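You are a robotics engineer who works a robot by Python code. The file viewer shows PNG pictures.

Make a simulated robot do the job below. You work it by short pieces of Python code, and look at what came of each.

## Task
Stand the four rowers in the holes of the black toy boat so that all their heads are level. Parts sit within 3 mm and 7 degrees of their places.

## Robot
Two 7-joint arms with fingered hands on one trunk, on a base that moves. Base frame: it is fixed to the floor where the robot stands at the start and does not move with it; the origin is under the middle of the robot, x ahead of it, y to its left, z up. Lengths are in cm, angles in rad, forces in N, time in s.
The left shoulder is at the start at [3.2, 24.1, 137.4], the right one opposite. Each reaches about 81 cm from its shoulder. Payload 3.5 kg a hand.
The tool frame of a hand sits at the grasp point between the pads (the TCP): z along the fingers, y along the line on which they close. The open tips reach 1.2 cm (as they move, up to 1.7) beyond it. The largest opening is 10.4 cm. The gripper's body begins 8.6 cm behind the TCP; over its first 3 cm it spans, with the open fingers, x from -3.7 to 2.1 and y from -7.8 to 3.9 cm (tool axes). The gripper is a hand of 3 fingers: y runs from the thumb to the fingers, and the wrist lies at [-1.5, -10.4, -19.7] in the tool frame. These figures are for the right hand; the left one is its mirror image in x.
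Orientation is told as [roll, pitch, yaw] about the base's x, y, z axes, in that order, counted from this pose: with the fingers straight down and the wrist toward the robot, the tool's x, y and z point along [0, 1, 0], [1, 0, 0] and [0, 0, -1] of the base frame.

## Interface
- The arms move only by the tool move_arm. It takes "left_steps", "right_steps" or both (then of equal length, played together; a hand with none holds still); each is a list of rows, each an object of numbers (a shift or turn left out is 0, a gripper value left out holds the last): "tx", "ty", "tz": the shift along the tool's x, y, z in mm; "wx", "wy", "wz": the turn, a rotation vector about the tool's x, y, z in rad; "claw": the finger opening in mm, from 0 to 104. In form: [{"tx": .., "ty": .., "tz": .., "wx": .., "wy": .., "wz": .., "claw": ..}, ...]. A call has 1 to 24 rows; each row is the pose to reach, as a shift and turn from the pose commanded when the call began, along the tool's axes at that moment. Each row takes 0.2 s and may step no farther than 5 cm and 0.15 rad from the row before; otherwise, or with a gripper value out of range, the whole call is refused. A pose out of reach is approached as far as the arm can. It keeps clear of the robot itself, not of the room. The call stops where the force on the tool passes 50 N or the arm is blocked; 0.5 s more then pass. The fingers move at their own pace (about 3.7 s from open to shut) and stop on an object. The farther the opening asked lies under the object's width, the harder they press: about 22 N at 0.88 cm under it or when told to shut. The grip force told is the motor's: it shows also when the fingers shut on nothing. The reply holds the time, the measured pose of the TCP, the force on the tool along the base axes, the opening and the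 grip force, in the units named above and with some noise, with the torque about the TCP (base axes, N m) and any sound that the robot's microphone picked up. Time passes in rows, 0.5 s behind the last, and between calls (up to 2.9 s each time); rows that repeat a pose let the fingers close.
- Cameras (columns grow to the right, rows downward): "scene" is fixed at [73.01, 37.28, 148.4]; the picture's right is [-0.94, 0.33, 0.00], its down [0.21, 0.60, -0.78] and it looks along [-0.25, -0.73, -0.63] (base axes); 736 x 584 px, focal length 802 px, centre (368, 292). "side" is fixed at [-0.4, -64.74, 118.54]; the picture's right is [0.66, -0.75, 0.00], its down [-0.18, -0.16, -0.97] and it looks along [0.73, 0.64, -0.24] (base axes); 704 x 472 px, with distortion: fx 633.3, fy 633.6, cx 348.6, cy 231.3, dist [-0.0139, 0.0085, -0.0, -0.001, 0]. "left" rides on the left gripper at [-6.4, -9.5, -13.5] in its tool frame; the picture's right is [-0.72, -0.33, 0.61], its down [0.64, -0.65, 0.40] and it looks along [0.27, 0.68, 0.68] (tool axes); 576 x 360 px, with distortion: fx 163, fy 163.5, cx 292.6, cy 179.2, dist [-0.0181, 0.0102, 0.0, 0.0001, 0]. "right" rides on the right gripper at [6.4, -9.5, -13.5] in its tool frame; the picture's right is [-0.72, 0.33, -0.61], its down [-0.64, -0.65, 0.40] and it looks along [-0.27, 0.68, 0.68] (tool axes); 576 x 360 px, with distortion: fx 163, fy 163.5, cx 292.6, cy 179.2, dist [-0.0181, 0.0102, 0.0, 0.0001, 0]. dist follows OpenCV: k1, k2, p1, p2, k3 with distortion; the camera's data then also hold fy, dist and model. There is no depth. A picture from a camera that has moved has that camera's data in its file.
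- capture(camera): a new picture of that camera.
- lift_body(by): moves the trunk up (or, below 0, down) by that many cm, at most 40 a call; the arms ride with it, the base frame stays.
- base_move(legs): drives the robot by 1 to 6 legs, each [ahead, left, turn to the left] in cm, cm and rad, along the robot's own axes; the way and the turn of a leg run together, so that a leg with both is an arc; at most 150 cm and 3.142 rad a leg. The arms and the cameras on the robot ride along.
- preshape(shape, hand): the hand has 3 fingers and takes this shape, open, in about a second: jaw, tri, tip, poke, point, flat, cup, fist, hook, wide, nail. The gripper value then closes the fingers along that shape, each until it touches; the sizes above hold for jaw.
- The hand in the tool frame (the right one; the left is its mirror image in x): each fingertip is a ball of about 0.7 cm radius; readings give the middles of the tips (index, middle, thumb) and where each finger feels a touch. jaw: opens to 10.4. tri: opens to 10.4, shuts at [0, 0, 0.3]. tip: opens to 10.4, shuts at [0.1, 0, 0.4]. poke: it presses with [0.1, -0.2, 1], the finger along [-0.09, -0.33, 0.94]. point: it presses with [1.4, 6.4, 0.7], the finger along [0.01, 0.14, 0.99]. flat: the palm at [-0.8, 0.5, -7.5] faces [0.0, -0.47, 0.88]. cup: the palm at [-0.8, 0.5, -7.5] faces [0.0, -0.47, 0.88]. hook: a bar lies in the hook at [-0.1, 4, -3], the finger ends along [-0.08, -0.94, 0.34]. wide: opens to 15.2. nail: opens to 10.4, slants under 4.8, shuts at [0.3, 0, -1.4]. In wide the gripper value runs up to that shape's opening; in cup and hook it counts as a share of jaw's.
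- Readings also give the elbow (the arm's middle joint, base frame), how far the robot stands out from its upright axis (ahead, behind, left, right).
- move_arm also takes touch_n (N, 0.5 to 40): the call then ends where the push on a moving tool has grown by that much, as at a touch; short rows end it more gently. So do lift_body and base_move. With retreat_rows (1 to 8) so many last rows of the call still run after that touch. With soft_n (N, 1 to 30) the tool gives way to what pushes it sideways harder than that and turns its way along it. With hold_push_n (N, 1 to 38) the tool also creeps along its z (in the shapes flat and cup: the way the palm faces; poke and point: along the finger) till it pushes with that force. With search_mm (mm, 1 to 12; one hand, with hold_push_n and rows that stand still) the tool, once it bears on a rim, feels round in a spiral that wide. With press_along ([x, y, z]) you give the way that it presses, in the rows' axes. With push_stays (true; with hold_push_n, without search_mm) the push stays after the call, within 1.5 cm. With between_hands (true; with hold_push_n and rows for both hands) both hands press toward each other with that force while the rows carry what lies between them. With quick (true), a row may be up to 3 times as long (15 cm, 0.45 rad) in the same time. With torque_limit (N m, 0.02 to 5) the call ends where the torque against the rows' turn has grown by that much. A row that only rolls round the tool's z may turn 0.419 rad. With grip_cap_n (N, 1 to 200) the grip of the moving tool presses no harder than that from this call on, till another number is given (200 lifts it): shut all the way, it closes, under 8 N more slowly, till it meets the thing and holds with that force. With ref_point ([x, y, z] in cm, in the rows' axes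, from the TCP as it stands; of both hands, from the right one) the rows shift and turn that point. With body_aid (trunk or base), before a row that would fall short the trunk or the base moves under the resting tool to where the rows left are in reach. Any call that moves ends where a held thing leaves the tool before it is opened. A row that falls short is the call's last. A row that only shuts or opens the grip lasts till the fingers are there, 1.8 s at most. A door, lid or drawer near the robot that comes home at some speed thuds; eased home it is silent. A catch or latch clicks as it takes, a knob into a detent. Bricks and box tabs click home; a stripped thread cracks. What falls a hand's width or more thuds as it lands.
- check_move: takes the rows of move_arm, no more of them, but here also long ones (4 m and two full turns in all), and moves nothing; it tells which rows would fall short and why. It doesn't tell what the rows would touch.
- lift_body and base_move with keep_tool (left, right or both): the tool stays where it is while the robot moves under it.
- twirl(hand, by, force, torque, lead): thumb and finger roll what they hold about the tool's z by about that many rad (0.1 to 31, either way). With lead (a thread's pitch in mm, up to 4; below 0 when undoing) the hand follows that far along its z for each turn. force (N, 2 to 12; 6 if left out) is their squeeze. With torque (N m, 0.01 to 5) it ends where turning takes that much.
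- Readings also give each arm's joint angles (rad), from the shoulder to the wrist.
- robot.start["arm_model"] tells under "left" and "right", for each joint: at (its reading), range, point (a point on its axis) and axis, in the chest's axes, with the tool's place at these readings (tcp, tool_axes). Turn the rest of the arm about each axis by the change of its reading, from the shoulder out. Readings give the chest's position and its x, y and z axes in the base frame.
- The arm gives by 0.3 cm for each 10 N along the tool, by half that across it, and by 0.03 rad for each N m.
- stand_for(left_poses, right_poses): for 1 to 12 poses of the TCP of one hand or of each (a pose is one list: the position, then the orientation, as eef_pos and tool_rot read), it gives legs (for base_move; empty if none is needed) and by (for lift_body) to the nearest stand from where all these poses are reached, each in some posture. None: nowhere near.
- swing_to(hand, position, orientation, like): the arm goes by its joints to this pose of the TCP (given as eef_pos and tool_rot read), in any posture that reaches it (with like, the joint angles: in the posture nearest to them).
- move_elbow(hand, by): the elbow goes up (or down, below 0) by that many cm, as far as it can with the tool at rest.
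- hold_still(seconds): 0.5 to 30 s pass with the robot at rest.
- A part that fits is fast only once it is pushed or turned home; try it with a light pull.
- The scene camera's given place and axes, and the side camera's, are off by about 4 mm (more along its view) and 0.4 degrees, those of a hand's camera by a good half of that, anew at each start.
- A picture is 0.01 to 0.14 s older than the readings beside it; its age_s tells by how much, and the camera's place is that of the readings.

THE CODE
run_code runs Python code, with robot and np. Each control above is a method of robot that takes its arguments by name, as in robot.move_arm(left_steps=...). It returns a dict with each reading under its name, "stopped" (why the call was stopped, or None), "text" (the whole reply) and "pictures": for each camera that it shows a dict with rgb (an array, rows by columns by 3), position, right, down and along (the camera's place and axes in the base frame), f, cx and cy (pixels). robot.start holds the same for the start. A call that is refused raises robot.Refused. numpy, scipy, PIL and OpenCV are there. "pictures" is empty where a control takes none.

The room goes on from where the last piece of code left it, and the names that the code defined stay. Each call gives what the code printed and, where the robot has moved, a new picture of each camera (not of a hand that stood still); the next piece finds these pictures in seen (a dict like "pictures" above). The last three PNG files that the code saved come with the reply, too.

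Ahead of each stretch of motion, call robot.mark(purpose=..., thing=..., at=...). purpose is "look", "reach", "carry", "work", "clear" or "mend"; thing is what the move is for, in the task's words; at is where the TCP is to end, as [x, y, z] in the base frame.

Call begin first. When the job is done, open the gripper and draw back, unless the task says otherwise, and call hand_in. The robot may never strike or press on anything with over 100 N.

Request:
begin()

```text
The code runs in /workdir/runs/start0.
time_s: 0.0
left_eef_pos: [44.38, 5.42, 115.18]
left_tool_rot: [0.0, -0.001, 0.001]
left_wrist_force: [-0.1, -0.4, -0.1]
left_torque: [-0.04, -0.01, 0.0]
left_finger_gap: 10.37
left_finger_force: 0.1
left_shape: jaw
left_fingertips: [[-0.58, 5.82, 0.31], [1.07, 5.85, 0.44], [0.06, -5.89, 0.22]]
left_joint angles: [0.546, -0.185, -0.49, 2.04, -0.246, -1.997, 0.37]
left_elbow: [19.76, 17.12, 113.04]
right_eef_pos: [35.92, -30.61, 105.89]
right_tool_rot: [-0.001, 0.0, 0.0]
right_wrist_force: [-0.1, -0.2, 0.8]
right_torque: [0.03, 0.0, 0.01]
right_finger_gap: 10.35
right_finger_force: 0.1
right_shape: jaw
right_fingertips: [[0.63, 5.86, 0.27], [-1.07, 5.84, 0.41], [-0.02, -5.87, 0.21]]
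right_joint angles: [-0.11, 0.641, 0.059, 2.396, 0.48, -1.524, 0.419]
right_elbow: [2.65, -42.2, 113.3]
trunk travel left (down, up): [-46.9, 28.5]
robot x, y, heading: [-0.1, -0.09, -0.002]
stands out: [52.0, 24.0, 30.2, 49.5]
chest position: [1.1, 0.09, 137.55]
chest axes: [[0.9995, 0.0, -0.032], [0.0, 1.0, 0.0], [0.032, 0.0, 0.9995]]
at 0 s; pictures: scene, right, left, side
```

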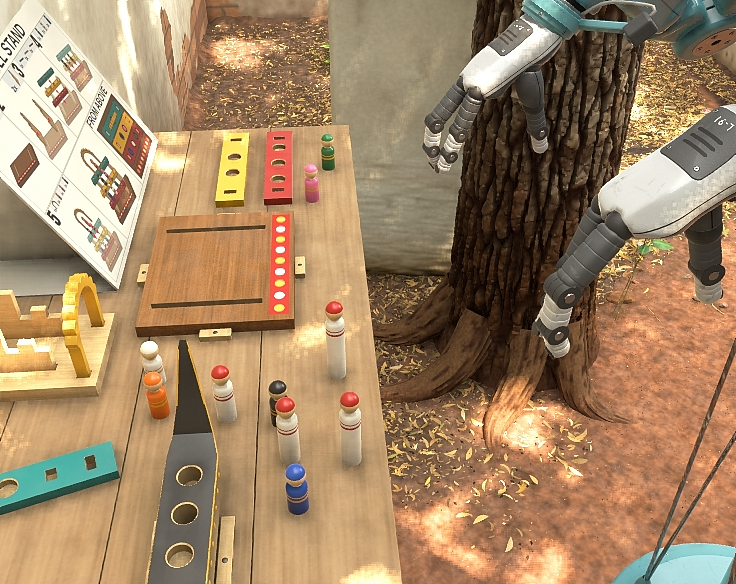

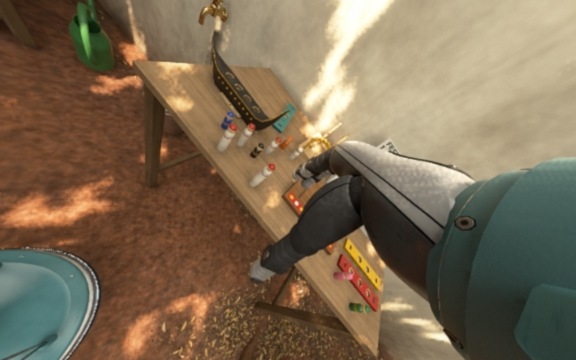

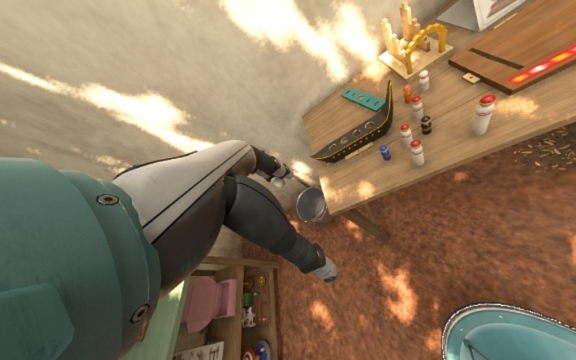

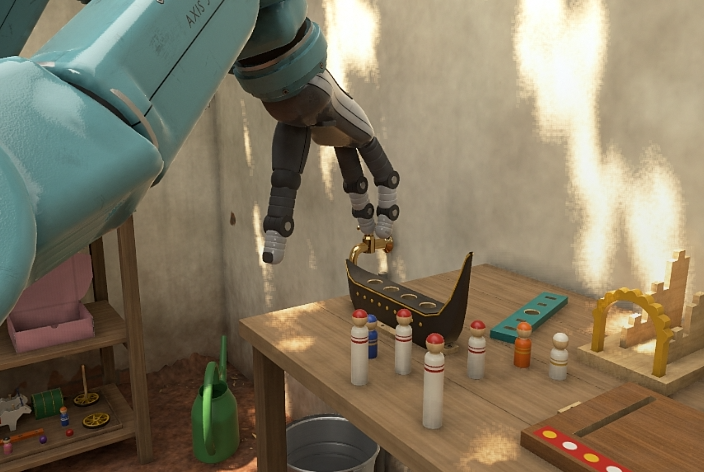

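```python
from PIL import Image
import cv2
st=robot.start
print([k for k in st.keys()])
P0=st['pictures']
for k,v in P0.items():
    print(k,{a:b for a,b in v.items() if a!='rgb'})
    Image.fromarray(v['rgb']).save(f'/workdir/runs/start0/s0_{k}.jpg',quality=98)
def crop(pic,box,s,name):
    im=Image.fromarray(pic['rgb'] if isinstance(pic,dict) else pic).crop(box)
    im=im.resize((im.width*s,im.height*s),Image.BICUBIC); im.save(name)
crop(P0['scene'],(120,280,400,584),4,'a.png')
crop(P0['side'],(320,230,600,450),4,'b.png')
print(st['arm_model'])
```

```text
['stopped', 'text', 'time_s', 'left_eef_pos', 'left_tool_rot', 'left_wrist_force', 'left_torque', 'left_finger_gap', 'left_finger_force', 'left_shape', 'left_fingertips', 'left_joint angles', 'left_elbow', 'right_eef_pos', 'right_tool_rot', 'right_wrist_force', 'right_torque', 'right_finger_gap', 'right_finger_force', 'right_shape', 'right_fingertips', 'right_joint angles', 'right_elbow', 'trunk travel left (down, up)', 'robot x, y, heading', 'stands out', 'chest position', 'chest axes', 'pictures', 'arm_model']
scene {'position': array([ 73.01,  37.28, 148.4 ]), 'right': array([-0.9449,  0.3273,  0.    ]), 'down': array([ 0.2069,  0.5972, -0.775 ]), 'along': array([-0.2537, -0.7323, -0.632 ]), 'f': 802.3, 'cx': 368.0, 'cy': 292.0, 'age_s': 0.096}
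right {'position': array([ 26.61, -24.18, 119.49]), 'right': array([ 0.3266, -0.7187,  0.6139]), 'down': array([-0.6532, -0.641 , -0.403 ]), 'along': array([ 0.6831, -0.2695, -0.6787]), 'f': 163.0, 'cx': 292.6, 'cy': 179.2, 'fy': 163.5, 'dist': array([-0.0181,  0.0102,  0.    ,  0.0001,  0.    ]), 'model': 'radial', 'age_s': 0.043}
left {'position': array([ 34.94,  -0.89, 128.68]), 'right': array([-0.3263, -0.72  , -0.6125]), 'down': array([-0.6526,  0.6403, -0.4052]), 'along': array([ 0.6839,  0.2675, -0.6787]), 'f': 163.0, 'cx': 292.6, 'cy': 179.2, 'fy': 163.5, 'dist': array([-0.0181,  0.0102,  0.    ,  0.0001,  0.    ]), 'model': 'radial', 'age_s': 0.045}
side {'position': array([ -0.4 , -64.74, 118.54]), 'right': array([ 0.6615, -0.75  ,  0.    ]), 'down': array([-0.1791, -0.1579, -0.9711]), 'along': array([ 0.7283,  0.6423, -0.2388]), 'f': 633.3, 'cx': 348.6, 'cy': 231.3, 'fy': 633.6, 'dist': array([-0.0139,  0.0085, -0.    , -0.001 ,  0.    ]), 'model': 'radial', 'age_s': 0.064}
{'left': {'at': [0.54559, -0.18431, -0.49009, 2.04029, -0.24679, -1.99683, 0.37036], 'range': [[-1.15192, 2.96706], [-0.40143, 2.56563], [-2.56563, 2.56563], [0.03491, 2.51327], [-2.86234, 2.86234], [-2.00713, 2.00713], [-3.00197, 3.00197]], 'point': [[2.0, 17.35, 0.0], [2.0, 24.05, 0.0], [6.62, 22.39, -7.6], [19.42, 17.2, -23.82], [25.23, 13.19, -17.67], [32.84, 6.94, -1.5], [36.29, 6.94, -5.78]], 'axis': [[0.0, -1.0, 0.0], [0.8548, 0.0, 0.5189], [-0.5101, 0.1833, 0.8404], [-0.4862, -0.8674, -0.106], [-0.402, 0.3297, -0.8542], [-0.282, -0.9321, -0.2271], [-0.6271, 0.0, 0.7789]], 'slides': [False, False, False, False, False, False, False], 'tcp': [43.92, 5.44, -20.88], 'tool_axes': [[0.0001, 1.0, 0.0001], [0.9995, -0.0001, 0.0321], [0.0321, 0.0001, -0.9995]]}, 'right': {'at': [-0.11048, 0.63966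, 0.05882, 2.39599, 0.48049, -1.52297, 0.41888], 'range': [[-1.15192, 2.96706], [-0.40143, 2.56563], [-2.56563, 2.56563], [0.03491, 2.51327], [-2.86234, 2.86234], [-2.00713, 2.00713], [-3.00197, 3.00197]], 'point': [[2.0, -17.35, 0.0], [2.0, -24.05, 0.0], [1.2, -29.45, -7.21], [2.19, -42.19, -24.27], [10.72, -39.83, -21.21], [24.74, -32.14, -11.09], [28.19, -32.14, -15.37]], 'axis': [[0.0, -1.0, 0.0], [-0.9939, 0.0, 0.1102], [-0.0884, -0.5969, -0.7974], [0.0073, -0.8009, 0.5988], [0.7407, 0.4066, 0.5349], [0.3169, -0.9134, 0.2555], [0.6271, -0.0003, -0.7789]], 'slides': [False, False, False, False, False, False, False], 'tcp': [35.82, -30.63, -30.47], 'tool_axes': [[-0.0001, 1.0, -0.0004], [0.9995, 0.0001, 0.0321], [0.0321, -0.0004, -0.9995]]}}
at 0 s; pictures: a.png, b.png
```

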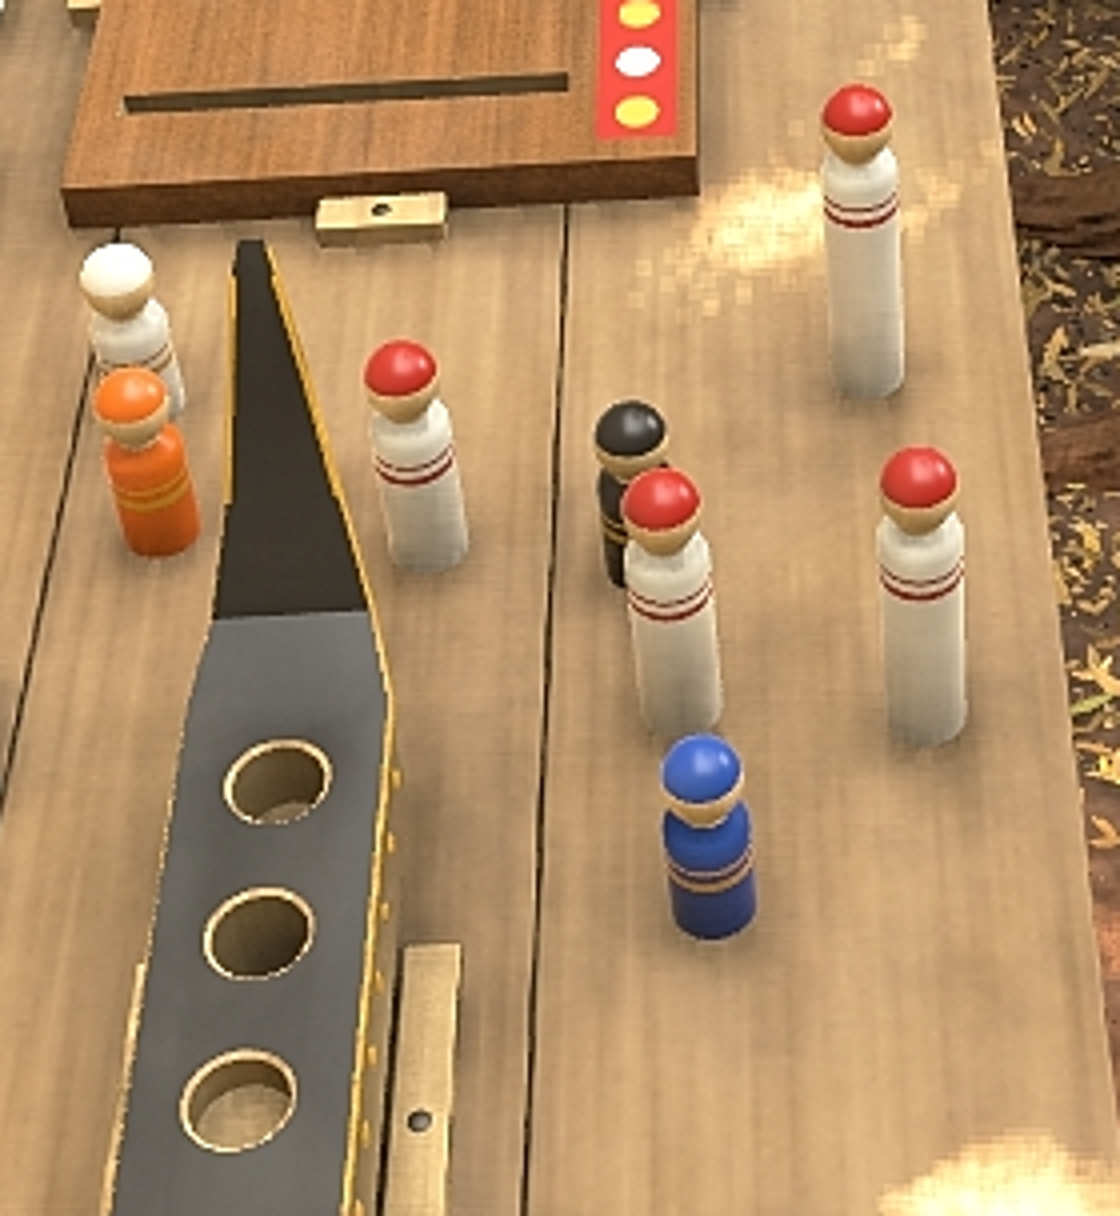

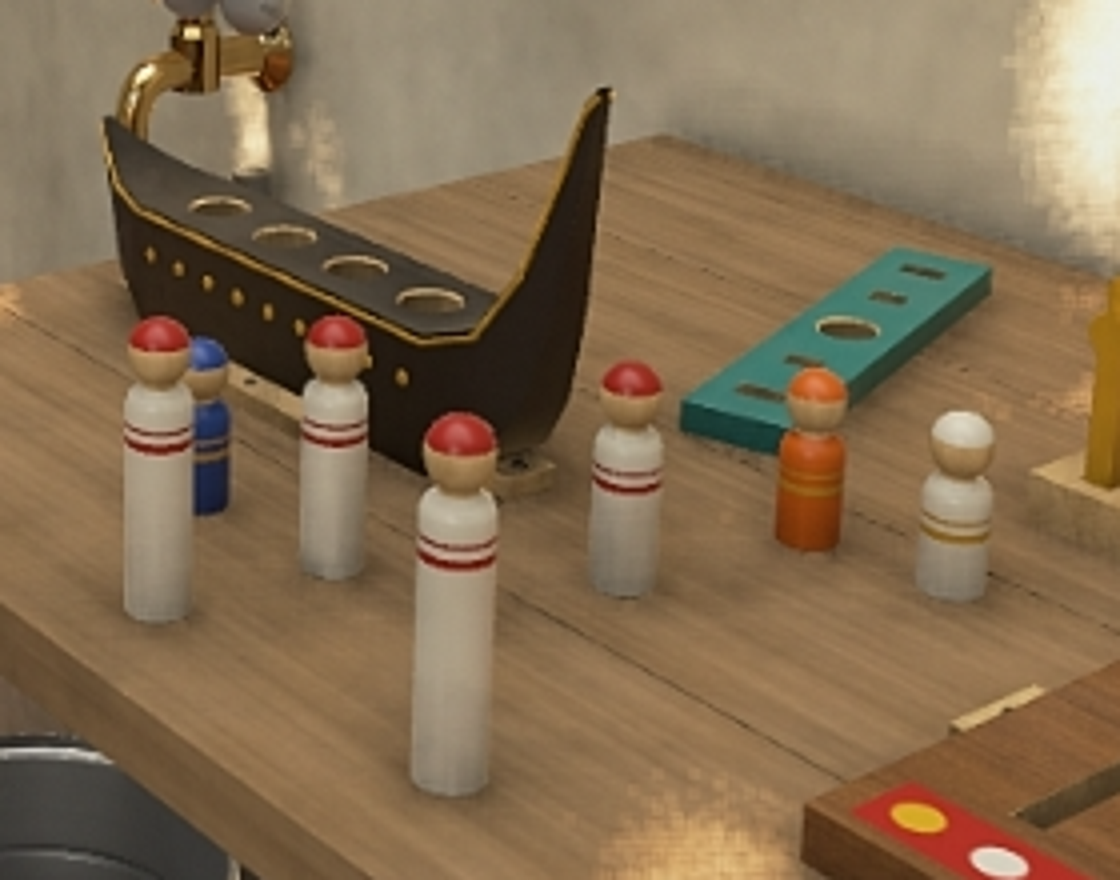

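```python
def avg(cam,n=8):
    ims=[]
    for i in range(n):
        r=robot.capture(camera=cam); p=r['pictures'][cam]; ims.append(p['rgb'].astype(float))
    p=dict(p); p['rgb']=np.clip(np.mean(ims,0)+.5,0,255).astype(np.uint8); return p
A={c:avg(c) for c in ['scene','side','left','right']}
def K(p): return np.array([[p['f'],0,p['cx']],[0,p.get('fy',p['f']),p['cy']],[0,0,1.]])
def Rm(p): return np.array([p['right'],p['down'],p['along']],float)
def ray(p,uv):
    d=p.get('dist',np.zeros(5))
    x=cv2.undistortPoints(np.array([[uv]],float),K(p),np.array(d,float))[0,0]
    v=Rm(p).T@np.array([x[0],x[1],1]); return np.array(p['position'],float),v/np.linalg.norm(v)
def proj(p,X):
    X=np.atleast_2d(np.array(X,float)); c=(X-p['position'])@Rm(p).T
    uv,_=cv2.projectPoints(c,np.zeros(3),np.zeros(3),K(p),np.array(p.get('dist',np.zeros(5)),float)); return uv[:,0]
def tri(obs):
    M=np.zeros((3,3));b=np.zeros(3);rs=[ray(p,uv) for p,uv in obs]
    for o,v in rs:
        Q=np.eye(3)-np.outer(v,v);M+=Q;b+=Q@o
    X=np.linalg.solve(M,b); return X,[np.linalg.norm(np.cross(X-o,v)) for o,v in rs]
def onz(p,uv,z):
    o,v=ray(p,uv); return o+v*(z-o[2])/v[2]
np.set_printoptions(precision=2,suppress=True)
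sc=lambda x,y:(120+x/4-.5,280+y/4-.5)
sd=lambda x,y:(320+x/4-.5,230+y/4-.5)
pts={'A':((857,120),(460,450)),'B':((919,486),(159,350)),'C':((661,508),(336,347)),'D':((401,377),(631,394)),
'orange':((131,405),(818,398)),'white':((117,279),(962,444)),'blue':((702,776),(204,366)),
'h1':((278,782),(430,300)),'h2':((259,933),(356,267)),'h3':((239,1100),(285,236)),'prow':((250,241),(604,91))}
for k,(a,b) in pts.items():
    print(k,*tri([(A['scene'],sc(*a)),(A['side'],sd(*b))]))
crop(A['scene'],(140,440,260,584),8,'a.png')
crop(A['left'],(290,50,520,200),5,'b.png')
crop(A['right'],(190,40,340,200),6,'c.png')
print(robot.capture(camera='scene')['text'])
```

```text
A [ 54.3  -28.91  89.99] [np.float64(0.1728889130107034), np.float64(0.17288891301066558)]
B [ 56.67 -16.02  88.9 ] [np.float64(0.1434365850156461), np.float64(0.14343658501564838)]
C [ 62.8  -18.44  87.8 ] [np.float64(0.14578925095199172), np.float64(0.14578925095197343)]
D [ 68.06 -26.45  86.68] [np.float64(0.1607681695247128), np.float64(0.1607681695247042)]
orange [ 75.19 -29.52  85.1 ] [np.float64(0.23209839612290323), np.float64(0.23209839612290042)]
white [ 74.89 -34.77  85.06] [np.float64(0.19053814826124033), np.float64(0.19053814826121987)]
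blue [ 63.68 -12.04  85.15] [np.float64(0.2220342175964051), np.float64(0.22203421759641026)]
h1 [ 73.45 -14.88  85.57] [np.float64(0.17515293199866142), np.float64(0.17515293199866333)]
h2 [ 74.58 -10.68  85.57] [np.float64(0.1708286767340895), np.float64(0.17082867673407898)]
h3 [75.69 -6.41 85.58] [np.float64(0.1494290304331703), np.float64(0.14942903043312206)]
prow [ 71.33 -23.06  95.58] [np.float64(0.11980309355631363), np.float64(0.11980309355631687)]
taken
at 0 s; pictures: a.png, b.png, c.png
```

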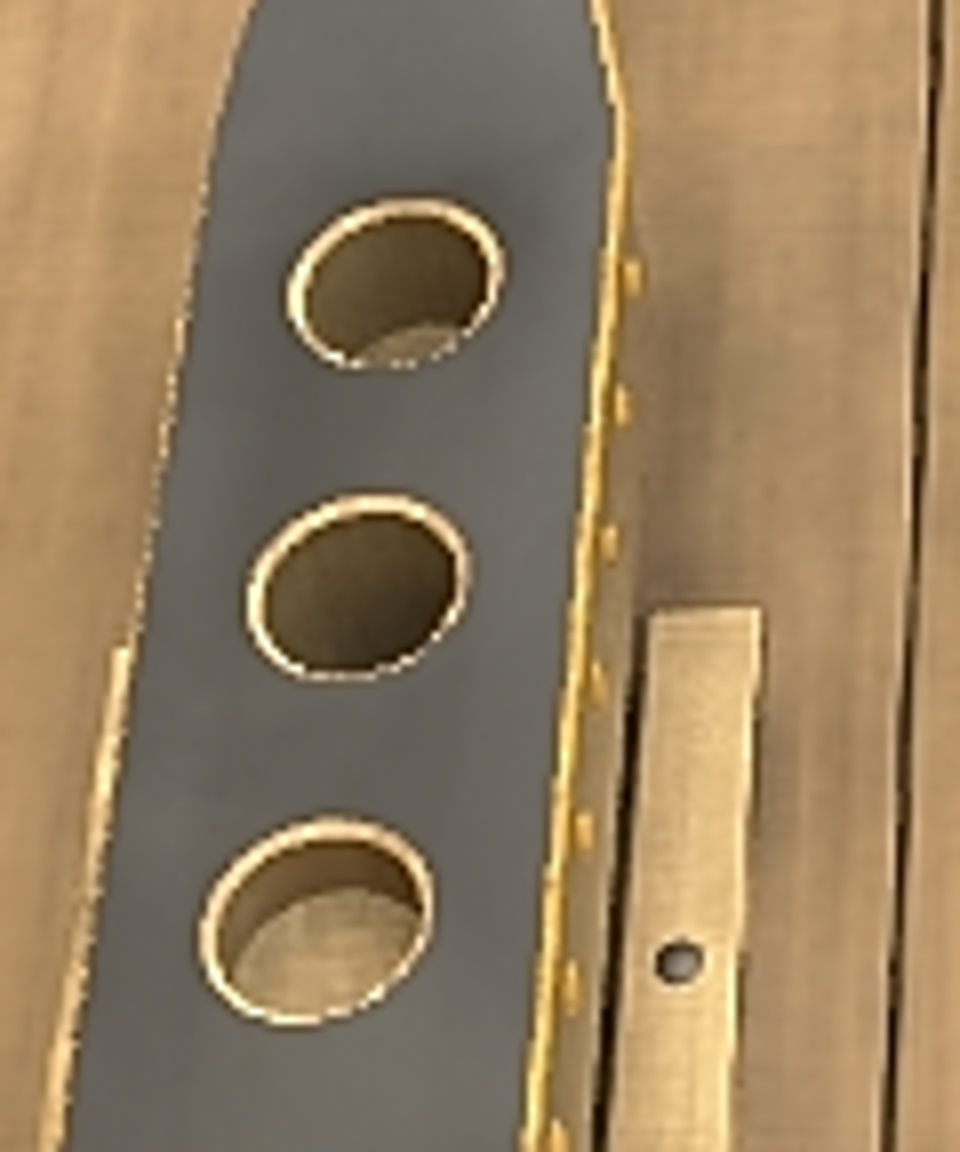

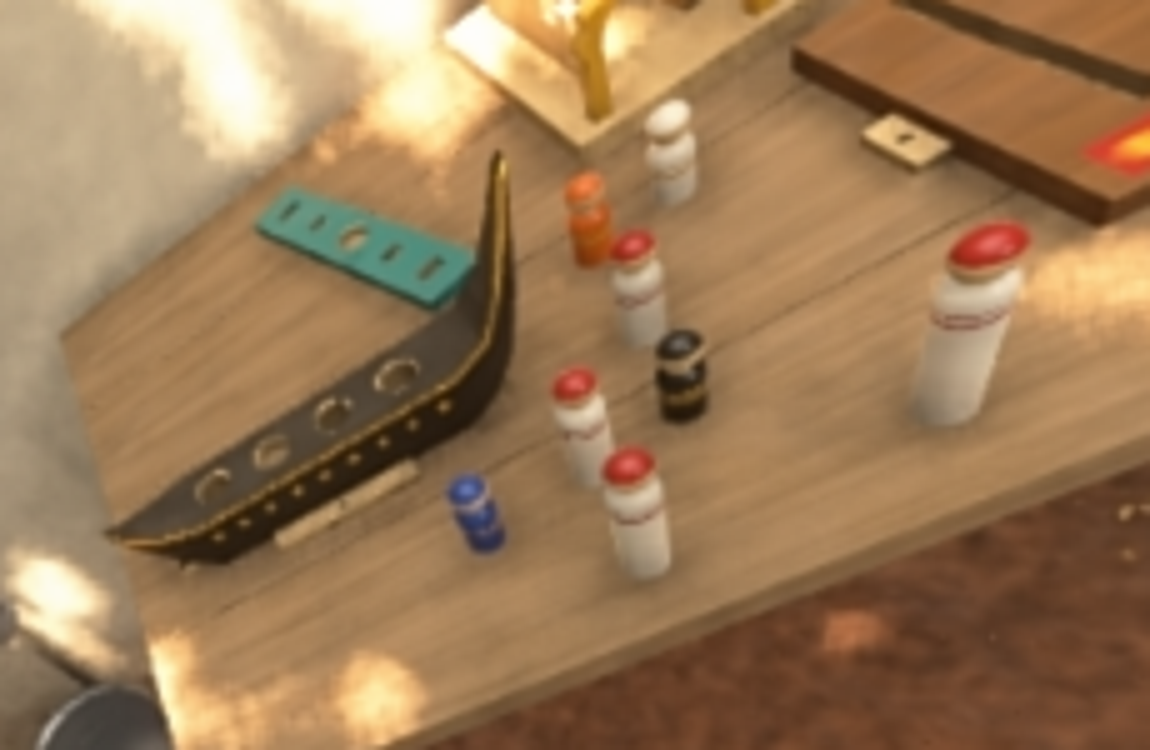

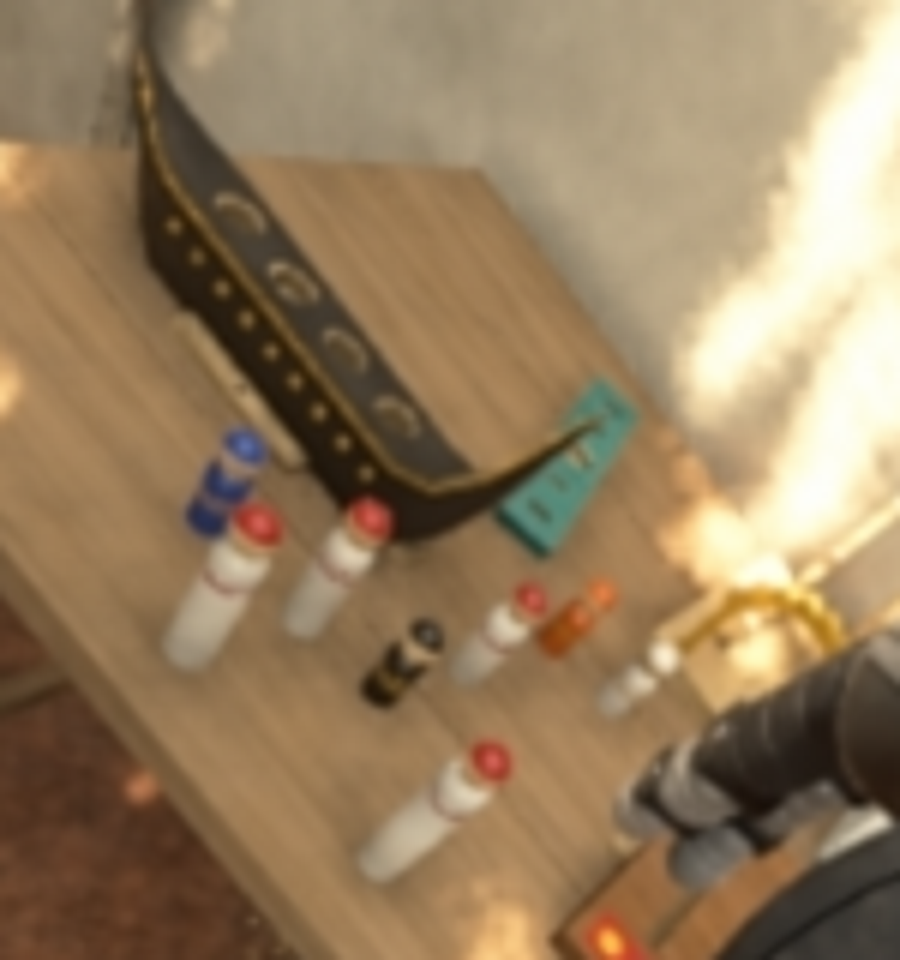

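```python
S,D_,L,R_=A['scene'],A['side'],A['left'],A['right']
lf=lambda x,y:(290+x/5-.5,50+y/5-.5)
rt=lambda x,y:(190+x/6-.5,40+y/6-.5)
print('base A',tri([(S,sc(868,374)),(D_,sd(451,780))]))
print('base B',tri([(S,sc(927,713)),(D_,sd(158,608))]))
print('base D',tri([(S,sc(430,544)),(D_,sd(623,585))]))
print('black',tri([(S,sc(631,438)),(L,lf(681,353)),(R_,rt(425,638))]))
for uv in [(349,125),(400,583)]: print('edge',onz(S,uv,80))
for uv in [(239,321),(486,263),(425,471)]: print('edge side',onz(D_,uv,80))
print('bucket',tri([(L,(313,204)),(D_,(333,440))]))
print('can',onz(D_,(215,455),0),onz(R_,(98,62),0))
print('leg',onz(R_,(153,185),0),onz(L,(385,238),0), onz(R_,(258,305),0))
print('base rim',[onz(R_,uv,20) for uv in [(100,290),(60,250),(80,345)]])
print('h4',onz(D_,sd(219,206),85.4),onz(D_,sd(285,236),85.4),onz(D_,sd(356,267),85.4),onz(D_,sd(430,300),85.4))
crop(D_,(340,300,500,440),7,'a.png')
crop(S,(200,290,380,480),6,'b.png')
crop(S,(400,20,736,380),3,'c.png')
```

```text
base A (array([ 54.26, -28.99,  79.9 ]), [np.float64(0.21644180505057747), np.float64(0.2164418050505766)])
base B (array([ 56.61, -16.04,  80.  ]), [np.float64(0.1769753589567516), np.float64(0.1769753589567469)])
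base D (array([ 68.03, -26.51,  79.94]), [np.float64(0.18643417935239054), np.float64(0.1864341793524118)])
black (array([ 62.4 , -24.03,  85.1 ]), [np.float64(0.3619823803591357), np.float64(0.3297788748927169), np.float64(0.15628244366141947)])
edge [ 33.14 -88.33  80.  ]
edge [56.8  -0.37 80.  ]
edge side [59.86 12.04 80.  ]
edge side [115.32  -1.53  80.  ]
edge side [ 46.61 -33.53  80.  ]
bucket (array([101.77,  31.85,  29.96]), [np.float64(1.0826085208137366), np.float64(1.0826085208137848)])
can [106.54  86.9    0.  ] [107.7   87.09  -0.  ]
leg [63.51  7.87  0.  ] [63.61  8.81  0.  ] [ 37.99 -89.4    0.  ]
base rim [array([ 18.03, -15.58,  20.  ]), array([23.18,  3.12, 20.  ]), array([  6.21, -23.55,  20.  ])]
h4 [77.57 -1.66 85.4 ] [76.35 -6.06 85.4 ] [ 75.26 -10.37  85.4 ] [ 74.13 -14.6   85.4 ]
at 0 s; pictures: a.png, b.png, c.png
```

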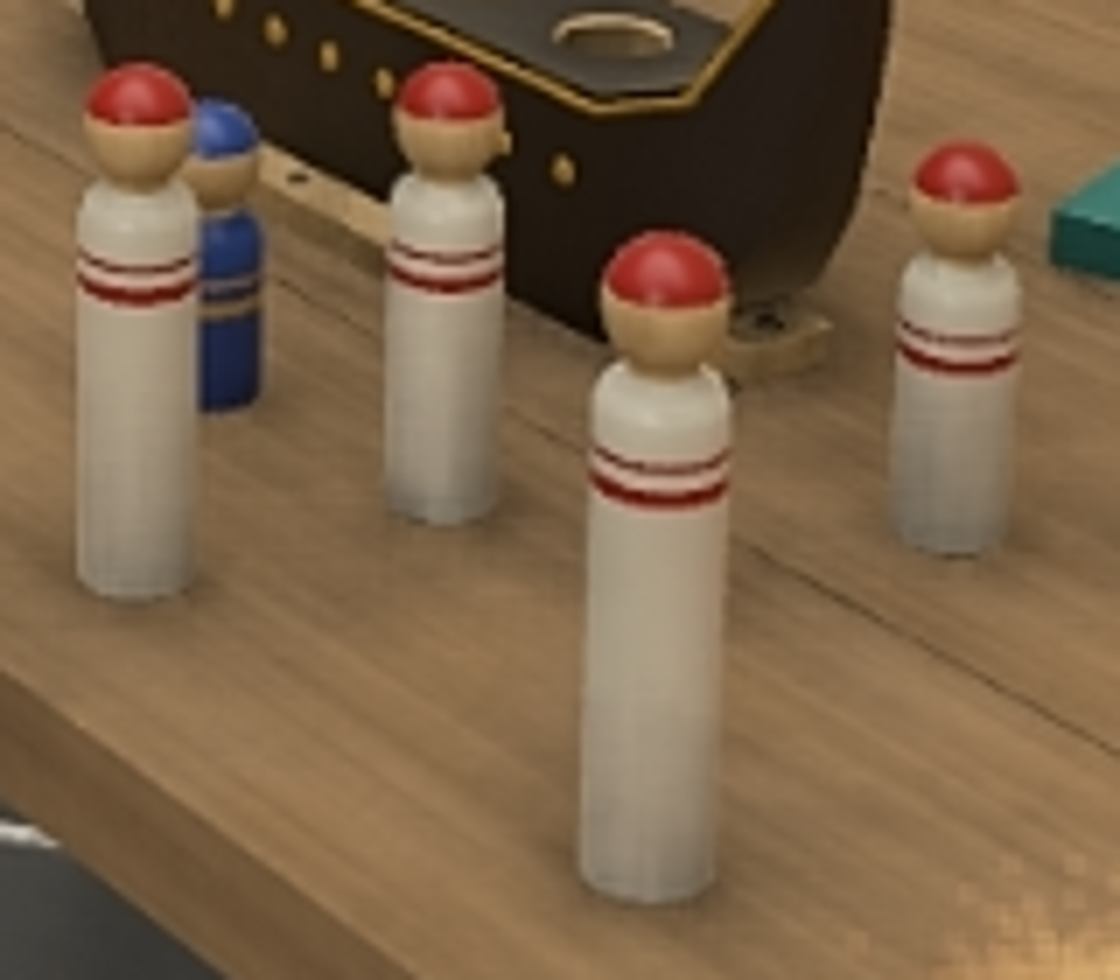

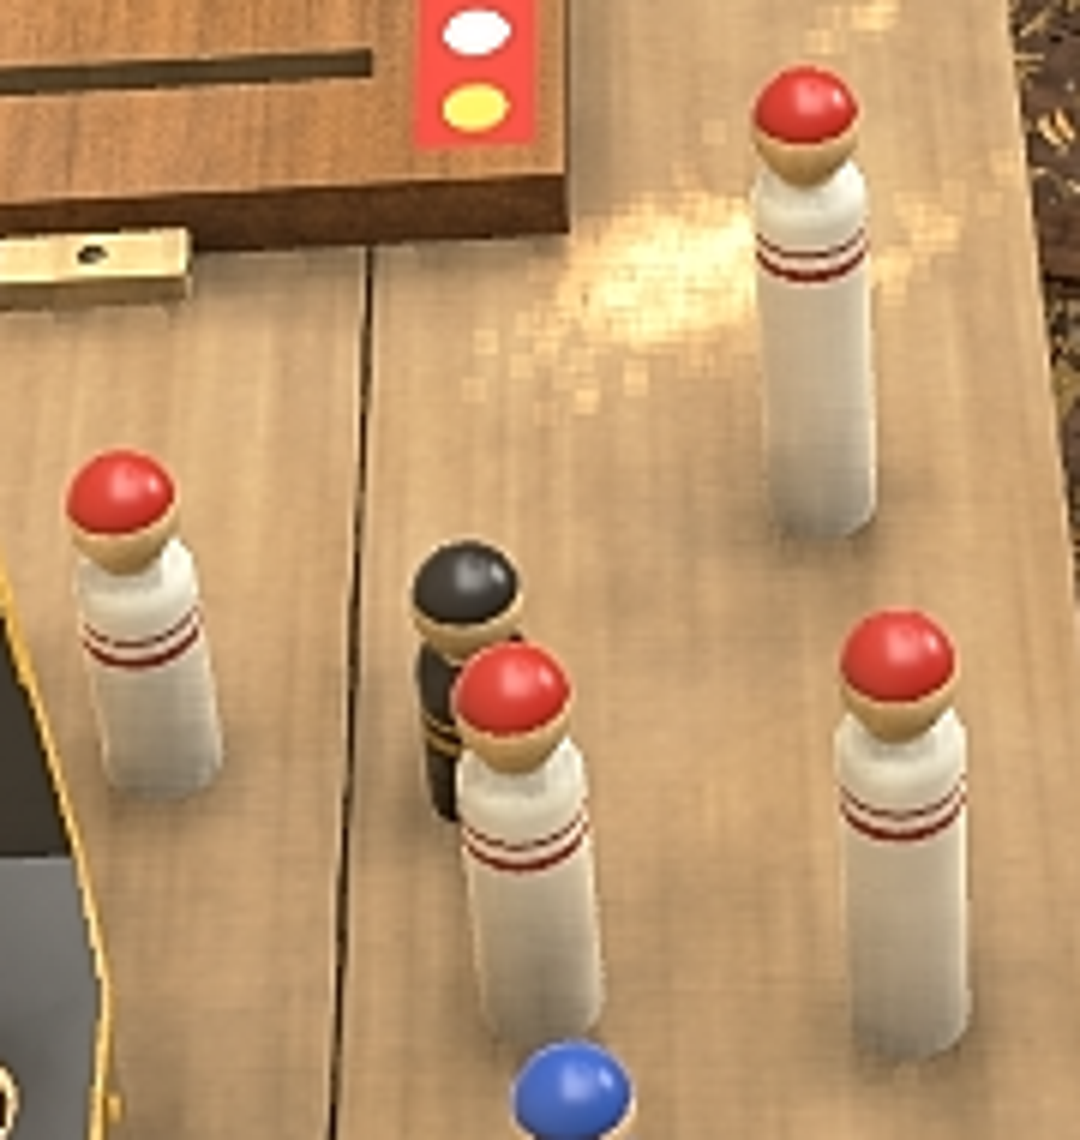

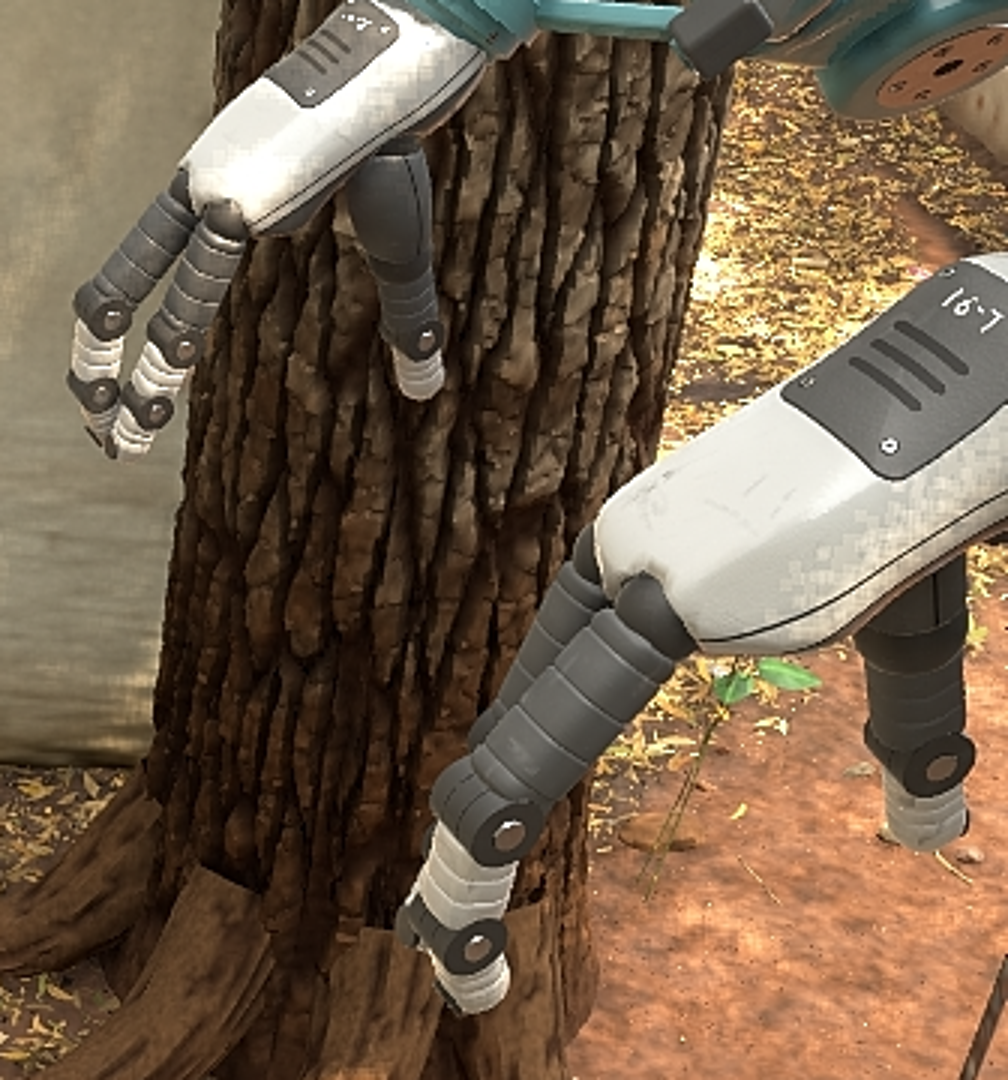

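```python
from scipy.spatial.transform import Rotation as Rot
from scipy.optimize import least_squares
R0=np.array([[0,1,0],[1,0,0],[0,0,-1.]]).T
def Rtool(rpy): return Rot.from_euler('xyz',rpy).as_matrix()@R0
AM=st['arm_model']
def fk(q,h='right'):
    m=AM[h];R=np.eye(3);t=np.zeros(3);pts=[]
    for i in range(7):
        p=np.array(m['point'][i]);a=np.array(m['axis'][i]);a=a/np.linalg.norm(a)
        pts.append(R@p+t)
        Ri=Rot.from_rotvec(a*(q[i]-m['at'][i])).as_matrix()
        t=t+R@(p-Ri@p);R=R@Ri
    return R@np.array(m['tcp'])+t,R@np.array(m['tool_axes']).T,pts
def ik(p,Rt,cp,cR,q0=None,h='right'):
    m=AM[h];rg=np.array(m['range']);q0=np.array(m['at'] if q0 is None else q0)
    pl=cR.T@(np.array(p)-cp);Rl=cR.T@Rt
    mid=rg.mean(1);half=(rg[:,1]-rg[:,0])/2
    def f(q):
        a,b,_=fk(q,h);return np.r_[a-pl,30*Rot.from_matrix(b@Rl.T).as_rotvec(),0.3*((q-mid)/half)**3]
    s=least_squares(f,np.clip(q0,rg[:,0]+.01,rg[:,1]-.01),bounds=(rg[:,0],rg[:,1]))
    return s.x,np.linalg.norm(s.fun[:6]),cR@fk(s.x,h)[2][3]+cp
poses={'A':[54.3,-28.9,87.7,0,0,0],'B':[56.7,-16,86.6,0,0,0],'C':[62.8,-18.4,85.5,0,0,0.2],'D':[68.05,-26.45,84.4,0,0,-0.4],
'h1':[73.45,-14.9,88.8,0,0,-.15],'h3':[75.7,-6.4,88.8,0,0,-.15],'h4':[76.8,-2.2,88.8,0,0,-.15]}
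r=robot.stand_for(right_poses=list(poses.values()));print(r['text'])
cR0=np.array(st['chest axes']).T;cp0=np.array(st['chest position'])
for b in [(12,5,.3,-10),(15,8,.2,-8),(18,12,.15,-5),(20,12,.2,0),(18,8,.3,0),(22,14,.25,0)]:
    Rb=Rot.from_euler('z',b[2]).as_matrix();cp=Rb@cp0+[b[0],b[1],b[3]];cR=Rb@cR0
    lh=Rb@np.array(st['left_eef_pos'])+[b[0],b[1],b[3]];rh=Rb@np.array(st['right_eef_pos'])+[b[0],b[1],b[3]]
    print(b,'left',lh,proj(S,lh+Rb@[7,0,0]),'right',rh)
    for k,v in poses.items():
        q,e,el=ik(v[:3],Rtool(v[3:]),cp,cR);print('  ',k,q,round(e,2),el)
```

```text
legs: [[15.0, 7.5, 0.0]]
by: -20.0
(12, 5, 0.3, -10) left [ 52.8   23.29 105.18] [[548.49 771.24]] right [ 55.36 -13.63  95.89]
   A [-0.44  0.41  0.51  2.16  0.5  -1.2   0.15] 0.0 [ 16.45 -32.72 102.21]
   B [ 0.22  1.17 -0.82  2.17  0.23 -1.16  1.4 ] 0.0 [ 34.25 -41.46 114.46]
   C [ 0.3   1.18 -0.8   1.91  0.45 -0.83  1.03] 0.0 [ 35.28 -41.31 115.22]
   D [ 0.38  1.09 -0.76  1.67  0.4  -1.08  1.4 ] 0.0 [ 36.6  -39.49 113.38]
   h1 [ 0.81  0.92 -1.06  1.57  0.51 -1.12  1.2 ] 0.0 [ 43.22 -33.97 114.04]
   h3 [ 0.95  0.68 -1.15  1.39  0.48 -1.19  1.24] 0.0 [ 46.73 -26.93 113.02]
   h4 [ 1.    0.54 -1.17  1.26  0.46 -1.2   1.24] 0.0 [ 47.92 -22.85 112.86]
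(15, 8, 0.2, -8) left [ 57.42  22.13 107.18] [[446.39 750.69]] right [ 56.29 -14.86  97.89]
   A [-0.42  0.42  0.47  2.09  0.54 -1.13  0.04] 0.0 [ 16.08 -29.86 104.03]
   B [ 0.17  1.13 -0.81  2.13  0.18 -1.08  1.32] 0.0 [ 31.88 -39.9  115.03]
   C [ 0.29  1.12 -0.81  1.86  0.44 -0.78  0.92] 0.0 [ 33.6  -39.48 115.5 ]
   D [ 0.35  1.   -0.72  1.62  0.35 -1.03  1.29] 0.0 [ 35.07 -37.29 113.21]
   h1 [ 0.75  0.86 -1.02  1.56  0.46 -1.08  1.14] 0.0 [ 41.99 -32.58 114.12]
   h3 [ 0.87  0.62 -1.11  1.4   0.41 -1.16  1.19] 0.0 [ 45.72 -25.97 113.07]
   h4 [ 0.93  0.49 -1.15  1.29  0.39 -1.18  1.2 ] 0.0 [ 47.18 -22.13 113.03]
(18, 12, 0.15, -5) left [ 61.07  23.99 110.18] [[385.11 788.2 ]] right [ 58.09 -12.9  100.89]
   A [-0.42  0.35  0.54  1.97  0.63 -1.06 -0.19] 0.0 [ 16.54 -24.38 106.42]
   B [ 0.06  1.17 -0.82  2.07  0.09 -0.92  1.35] 0.0 [ 31.04 -37.46 118.74]
   C [ 0.21  1.13 -0.81  1.8   0.41 -0.63  0.9 ] 0.0 [ 33.09 -36.71 118.44]
   D [ 0.22  0.96 -0.62  1.55  0.31 -0.91  1.2 ] 0.0 [ 33.95 -33.89 114.65]
   h1 [ 0.59  0.86 -0.91  1.56  0.41 -1.    1.06] 0.0 [ 40.61 -30.38 115.27]
   h3 [ 0.73  0.64 -1.02  1.45  0.34 -1.11  1.13] 0.0 [ 44.48 -24.47 113.79]
   h4 [ 0.79  0.52 -1.06  1.35  0.31 -1.13  1.16] 0.0 [ 46.22 -21.02 113.6 ]
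(20, 12, 0.2, 0) left [ 62.42  26.13 115.18] [[377.12 820.02]] right [ 61.29 -10.86 105.89]
   A [-0.49  0.24  0.59  1.86  0.67 -0.91 -0.34] 0.0 [ 17.48 -21.82 111.19]
   B [-0.07  1.12 -0.84  1.97 -0.12 -0.85  1.52] 0.0 [ 33.4  -36.52 122.36]
   C [ 0.08  1.11 -0.83  1.71  0.17 -0.53  1.12] 0.0 [ 35.6  -35.89 122.29]
   D [ 0.03  0.88 -0.47  1.48  0.18 -0.81  1.24] 0.0 [ 34.69 -32.38 117.3 ]
   h1 [ 0.35  0.82 -0.73  1.54  0.27 -0.93  1.07] 0.0 [ 40.66 -29.41 117.27]
   h3 [ 0.5   0.61 -0.83  1.44  0.18 -1.05  1.11] 0.0 [ 44.11 -23.52 115.31]
   h4 [ 0.59  0.51 -0.91  1.35  0.16 -1.08  1.16] 0.0 [ 46.03 -20.31 115.2 ]
(18, 8, 0.3, 0) left [ 58.8   26.29 115.18] [[482.28 806.12]] right [ 61.36 -10.63 105.89]
   A [-0.55  0.19  0.57  1.93  0.56 -0.87 -0.19] 0.0 [ 16.7  -25.17 111.72]
   B [-0.1   1.08 -0.8   2.   -0.13 -0.95  1.57] 0.0 [ 35.42 -38.52 121.32]
   C [ 0.03  1.11 -0.8   1.76  0.08 -0.61  1.26] 0.0 [ 37.63 -38.27 122.12]
   D [-0.05  0.86 -0.39  1.53  0.12 -0.88  1.31] 0.0 [ 35.44 -34.82 116.77]
   h1 [ 0.31  0.82 -0.69  1.56  0.23 -0.98  1.15] 0.0 [ 42.03 -31.44 117.06]
   h3 [ 0.49  0.61 -0.8   1.42  0.16 -1.09  1.17] 0.0 [ 45.33 -24.96 115.16]
   h4 [ 0.59  0.51 -0.88  1.32  0.14 -1.11  1.21] 0.0 [ 47.18 -21.5  115.24]
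(22, 14, 0.25, 0) left [ 63.66  30.23 115.18] [[389.56 984.31]] right [ 64.38  -6.77 105.89]
   A [-0.53  0.15  0.76  1.86  0.78 -0.94 -0.51] 0.0 [ 18.98 -18.22 111.41]
   B [-0.6   0.33  0.21  2.01  0.22 -0.8   0.3 ] 0.0 [ 19.48 -22.17 113.02]
   C [-0.4   0.42  0.26  1.77  0.58 -0.79 -0.14] 0.0 [ 25.64 -23.3  111.61]
   D [-0.24  0.56  0.13  1.55  0.17 -0.82  0.73] 0.0 [ 31.14 -25.4  112.37]
   h1 [ 0.2   0.95 -0.66  1.65  0.26 -0.89  1.18] 0.0 [ 41.89 -29.97 119.18]
   h3 [ 0.35  0.73 -0.74  1.58  0.17 -1.06  1.15] 0.0 [ 44.78 -24.19 115.61]
   h4 [ 0.44  0.62 -0.79  1.52  0.13 -1.11  1.17] 0.0 [ 46.46 -20.96 114.67]
at 0 s; pictures: scene, side
```

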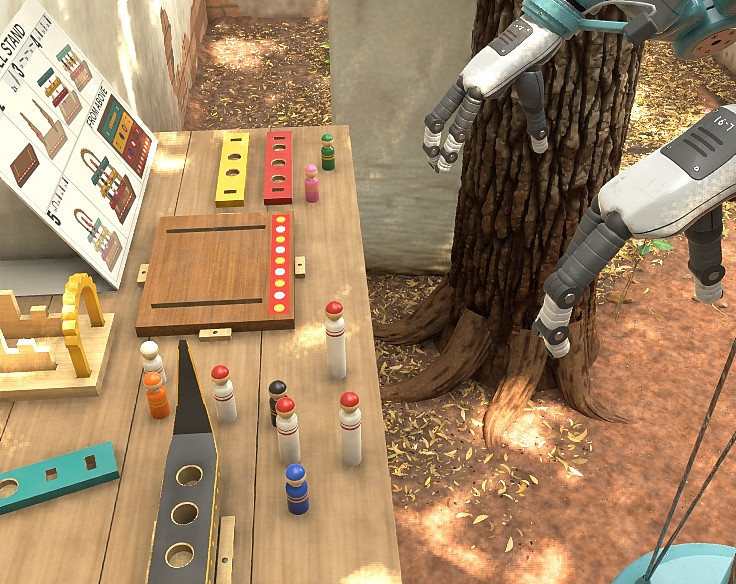

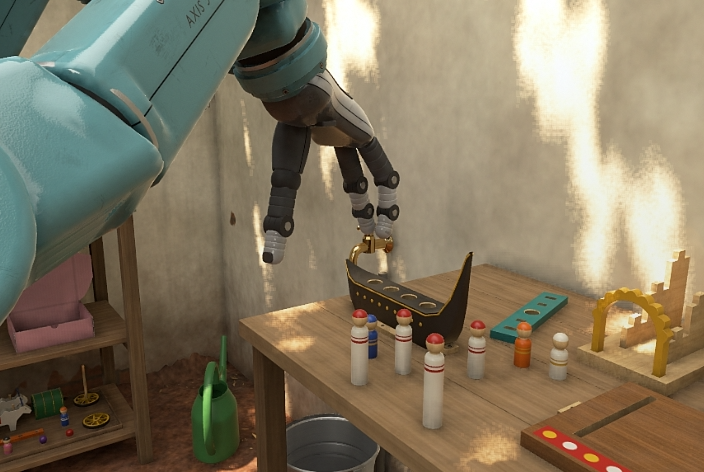

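```python
LOG=[]
def state():
    r=robot.capture(camera='side');return r
print(list(state().keys()))
robot.mark(purpose='reach',thing='shortest rower',at=[59.6,-13.1,105.9])
r=robot.base_move(legs=[[19.9,9.35,0.17]])
print(r['text']); r1=r
B={c:avg(c,6) for c in ['scene','side','left','right']}
for c in ['left','right']: print(c,{a:b for a,b in B[c].items() if a!='rgb'})
```

```text
['stopped', 'text', 'taken', 'pictures']
time_s: 2.0
left_eef_pos: [61.99, 23.68, 115.31]
left_tool_rot: [0.0, -0.001, 0.17]
left_wrist_force: [0.2, 0.5, -0.1]
left_torque: [0.0, -0.01, 0.03]
left_finger_gap: 10.37
left_finger_force: 0.0
left_shape: jaw
left_fingertips: [[-0.58, 5.82, 0.31], [1.07, 5.85, 0.44], [0.06, -5.89, 0.22]]
left_joint angles: [0.546, -0.185, -0.49, 2.04, -0.246, -1.997, 0.37]
left_elbow: [35.43, 30.94, 113.05]
right_eef_pos: [59.56, -13.4, 105.98]
right_tool_rot: [-0.002, 0.0, 0.169]
right_wrist_force: [-0.7, -0.1, 0.4]
right_torque: [-0.02, 0.03, 0.01]
right_finger_gap: 10.37
right_finger_force: 0.1
right_shape: jaw
right_fingertips: [[0.63, 5.86, 0.27], [-1.07, 5.84, 0.41], [-0.02, -5.87, 0.21]]
right_joint angles: [-0.11, 0.641, 0.059, 2.396, 0.48, -1.524, 0.419]
right_elbow: [28.51, -30.51, 113.25]
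trunk travel left (down, up): [-46.9, 28.5]
robot x, y, heading: [18.78, 10.62, 0.173]
stands out: [52.0, 24.0, 30.2, 49.5]
chest position: [20.1, 10.91, 137.54]
chest axes: [[0.9852, 0.168, -0.0325], [-0.1681, 0.9858, -0.0004], [0.032, 0.0058, 0.9995]]
left {'position': array([ 53.54,  15.81, 128.7 ]), 'right': array([-0.2 , -0.76, -0.61]), 'down': array([-0.75,  0.52, -0.4 ]), 'along': array([ 0.63,  0.38, -0.68]), 'f': 163.0, 'cx': 292.6, 'cy': 179.2, 'fy': 163.5, 'dist': array([-0.02,  0.01,  0.  ,  0.  ,  0.  ]), 'model': 'radial', 'age_s': 0.037}
right {'position': array([ 49.22,  -8.48, 119.4 ]), 'right': array([ 0.44, -0.65,  0.61]), 'down': array([-0.54, -0.74, -0.4 ]), 'along': array([ 0.72, -0.15, -0.68]), 'f': 163.0, 'cx': 292.6, 'cy': 179.2, 'fy': 163.5, 'dist': array([-0.02,  0.01,  0.  ,  0.  ,  0.  ]), 'model': 'radial', 'age_s': 0.035}
at 2 s; pictures: scene, right, left, side
```

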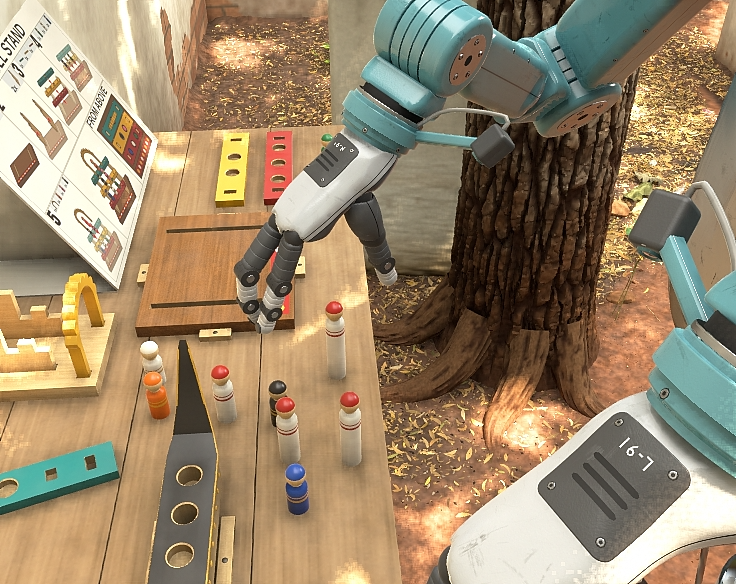

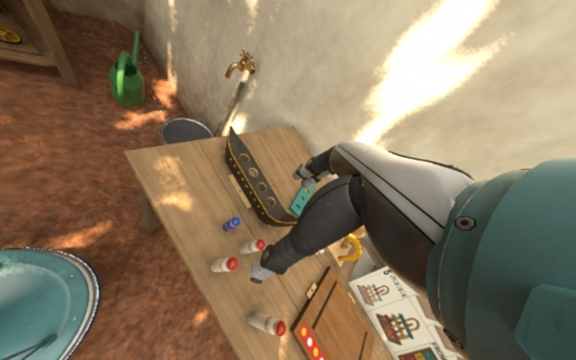

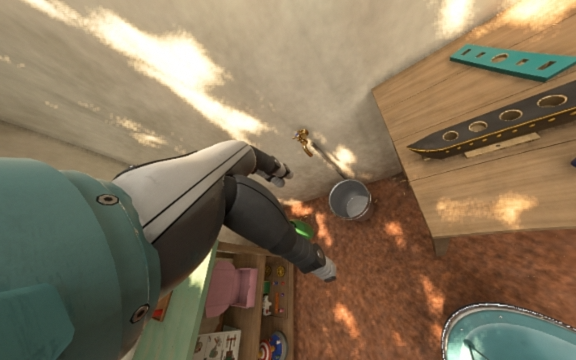

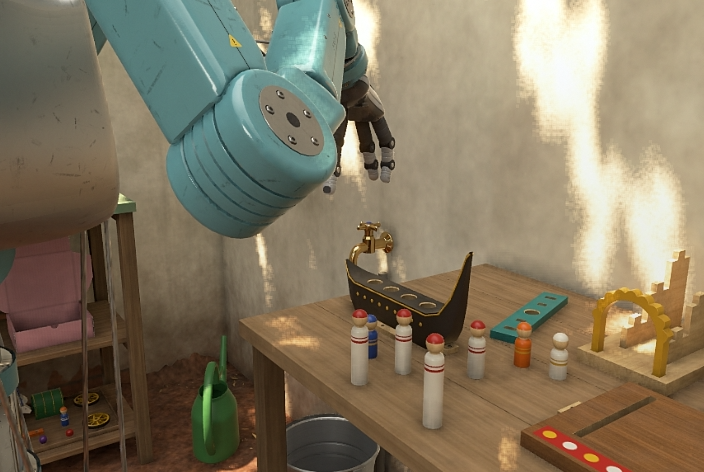

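```python
crop(B['left'],(400,70,576,170),7,'a.png')
crop(B['right'],(195,120,325,350),5,'b.png')
crop(B['scene'],(220,220,420,350),6,'c.png')
ps=[robot.capture(camera='right')['pictures']['right'] for i in range(10)]
print(np.array([p['position'] for p in ps]))
print(np.array([p['along'] for p in ps])*100)
```

```text
[[ 49.22  -8.48 119.4 ]
 [ 49.22  -8.48 119.4 ]
 [ 49.22  -8.48 119.4 ]
 [ 49.22  -8.48 119.4 ]
 [ 49.22  -8.48 119.4 ]
 [ 49.22  -8.48 119.4 ]
 [ 49.22  -8.48 119.4 ]
 [ 49.22  -8.48 119.4 ]
 [ 49.22  -8.48 119.4 ]
 [ 49.22  -8.48 119.4 ]]
[[ 71.93 -15.   -67.83]
 [ 71.93 -15.   -67.83]
 [ 71.93 -15.   -67.83]
 [ 71.93 -15.   -67.83]
 [ 71.93 -15.   -67.83]
 [ 71.93 -15.   -67.83]
 [ 71.93 -15.   -67.83]
 [ 71.93 -15.   -67.83]
 [ 71.93 -15.   -67.83]
 [ 71.93 -15.   -67.83]]
at 2 s; pictures: a.png, b.png, c.png
```

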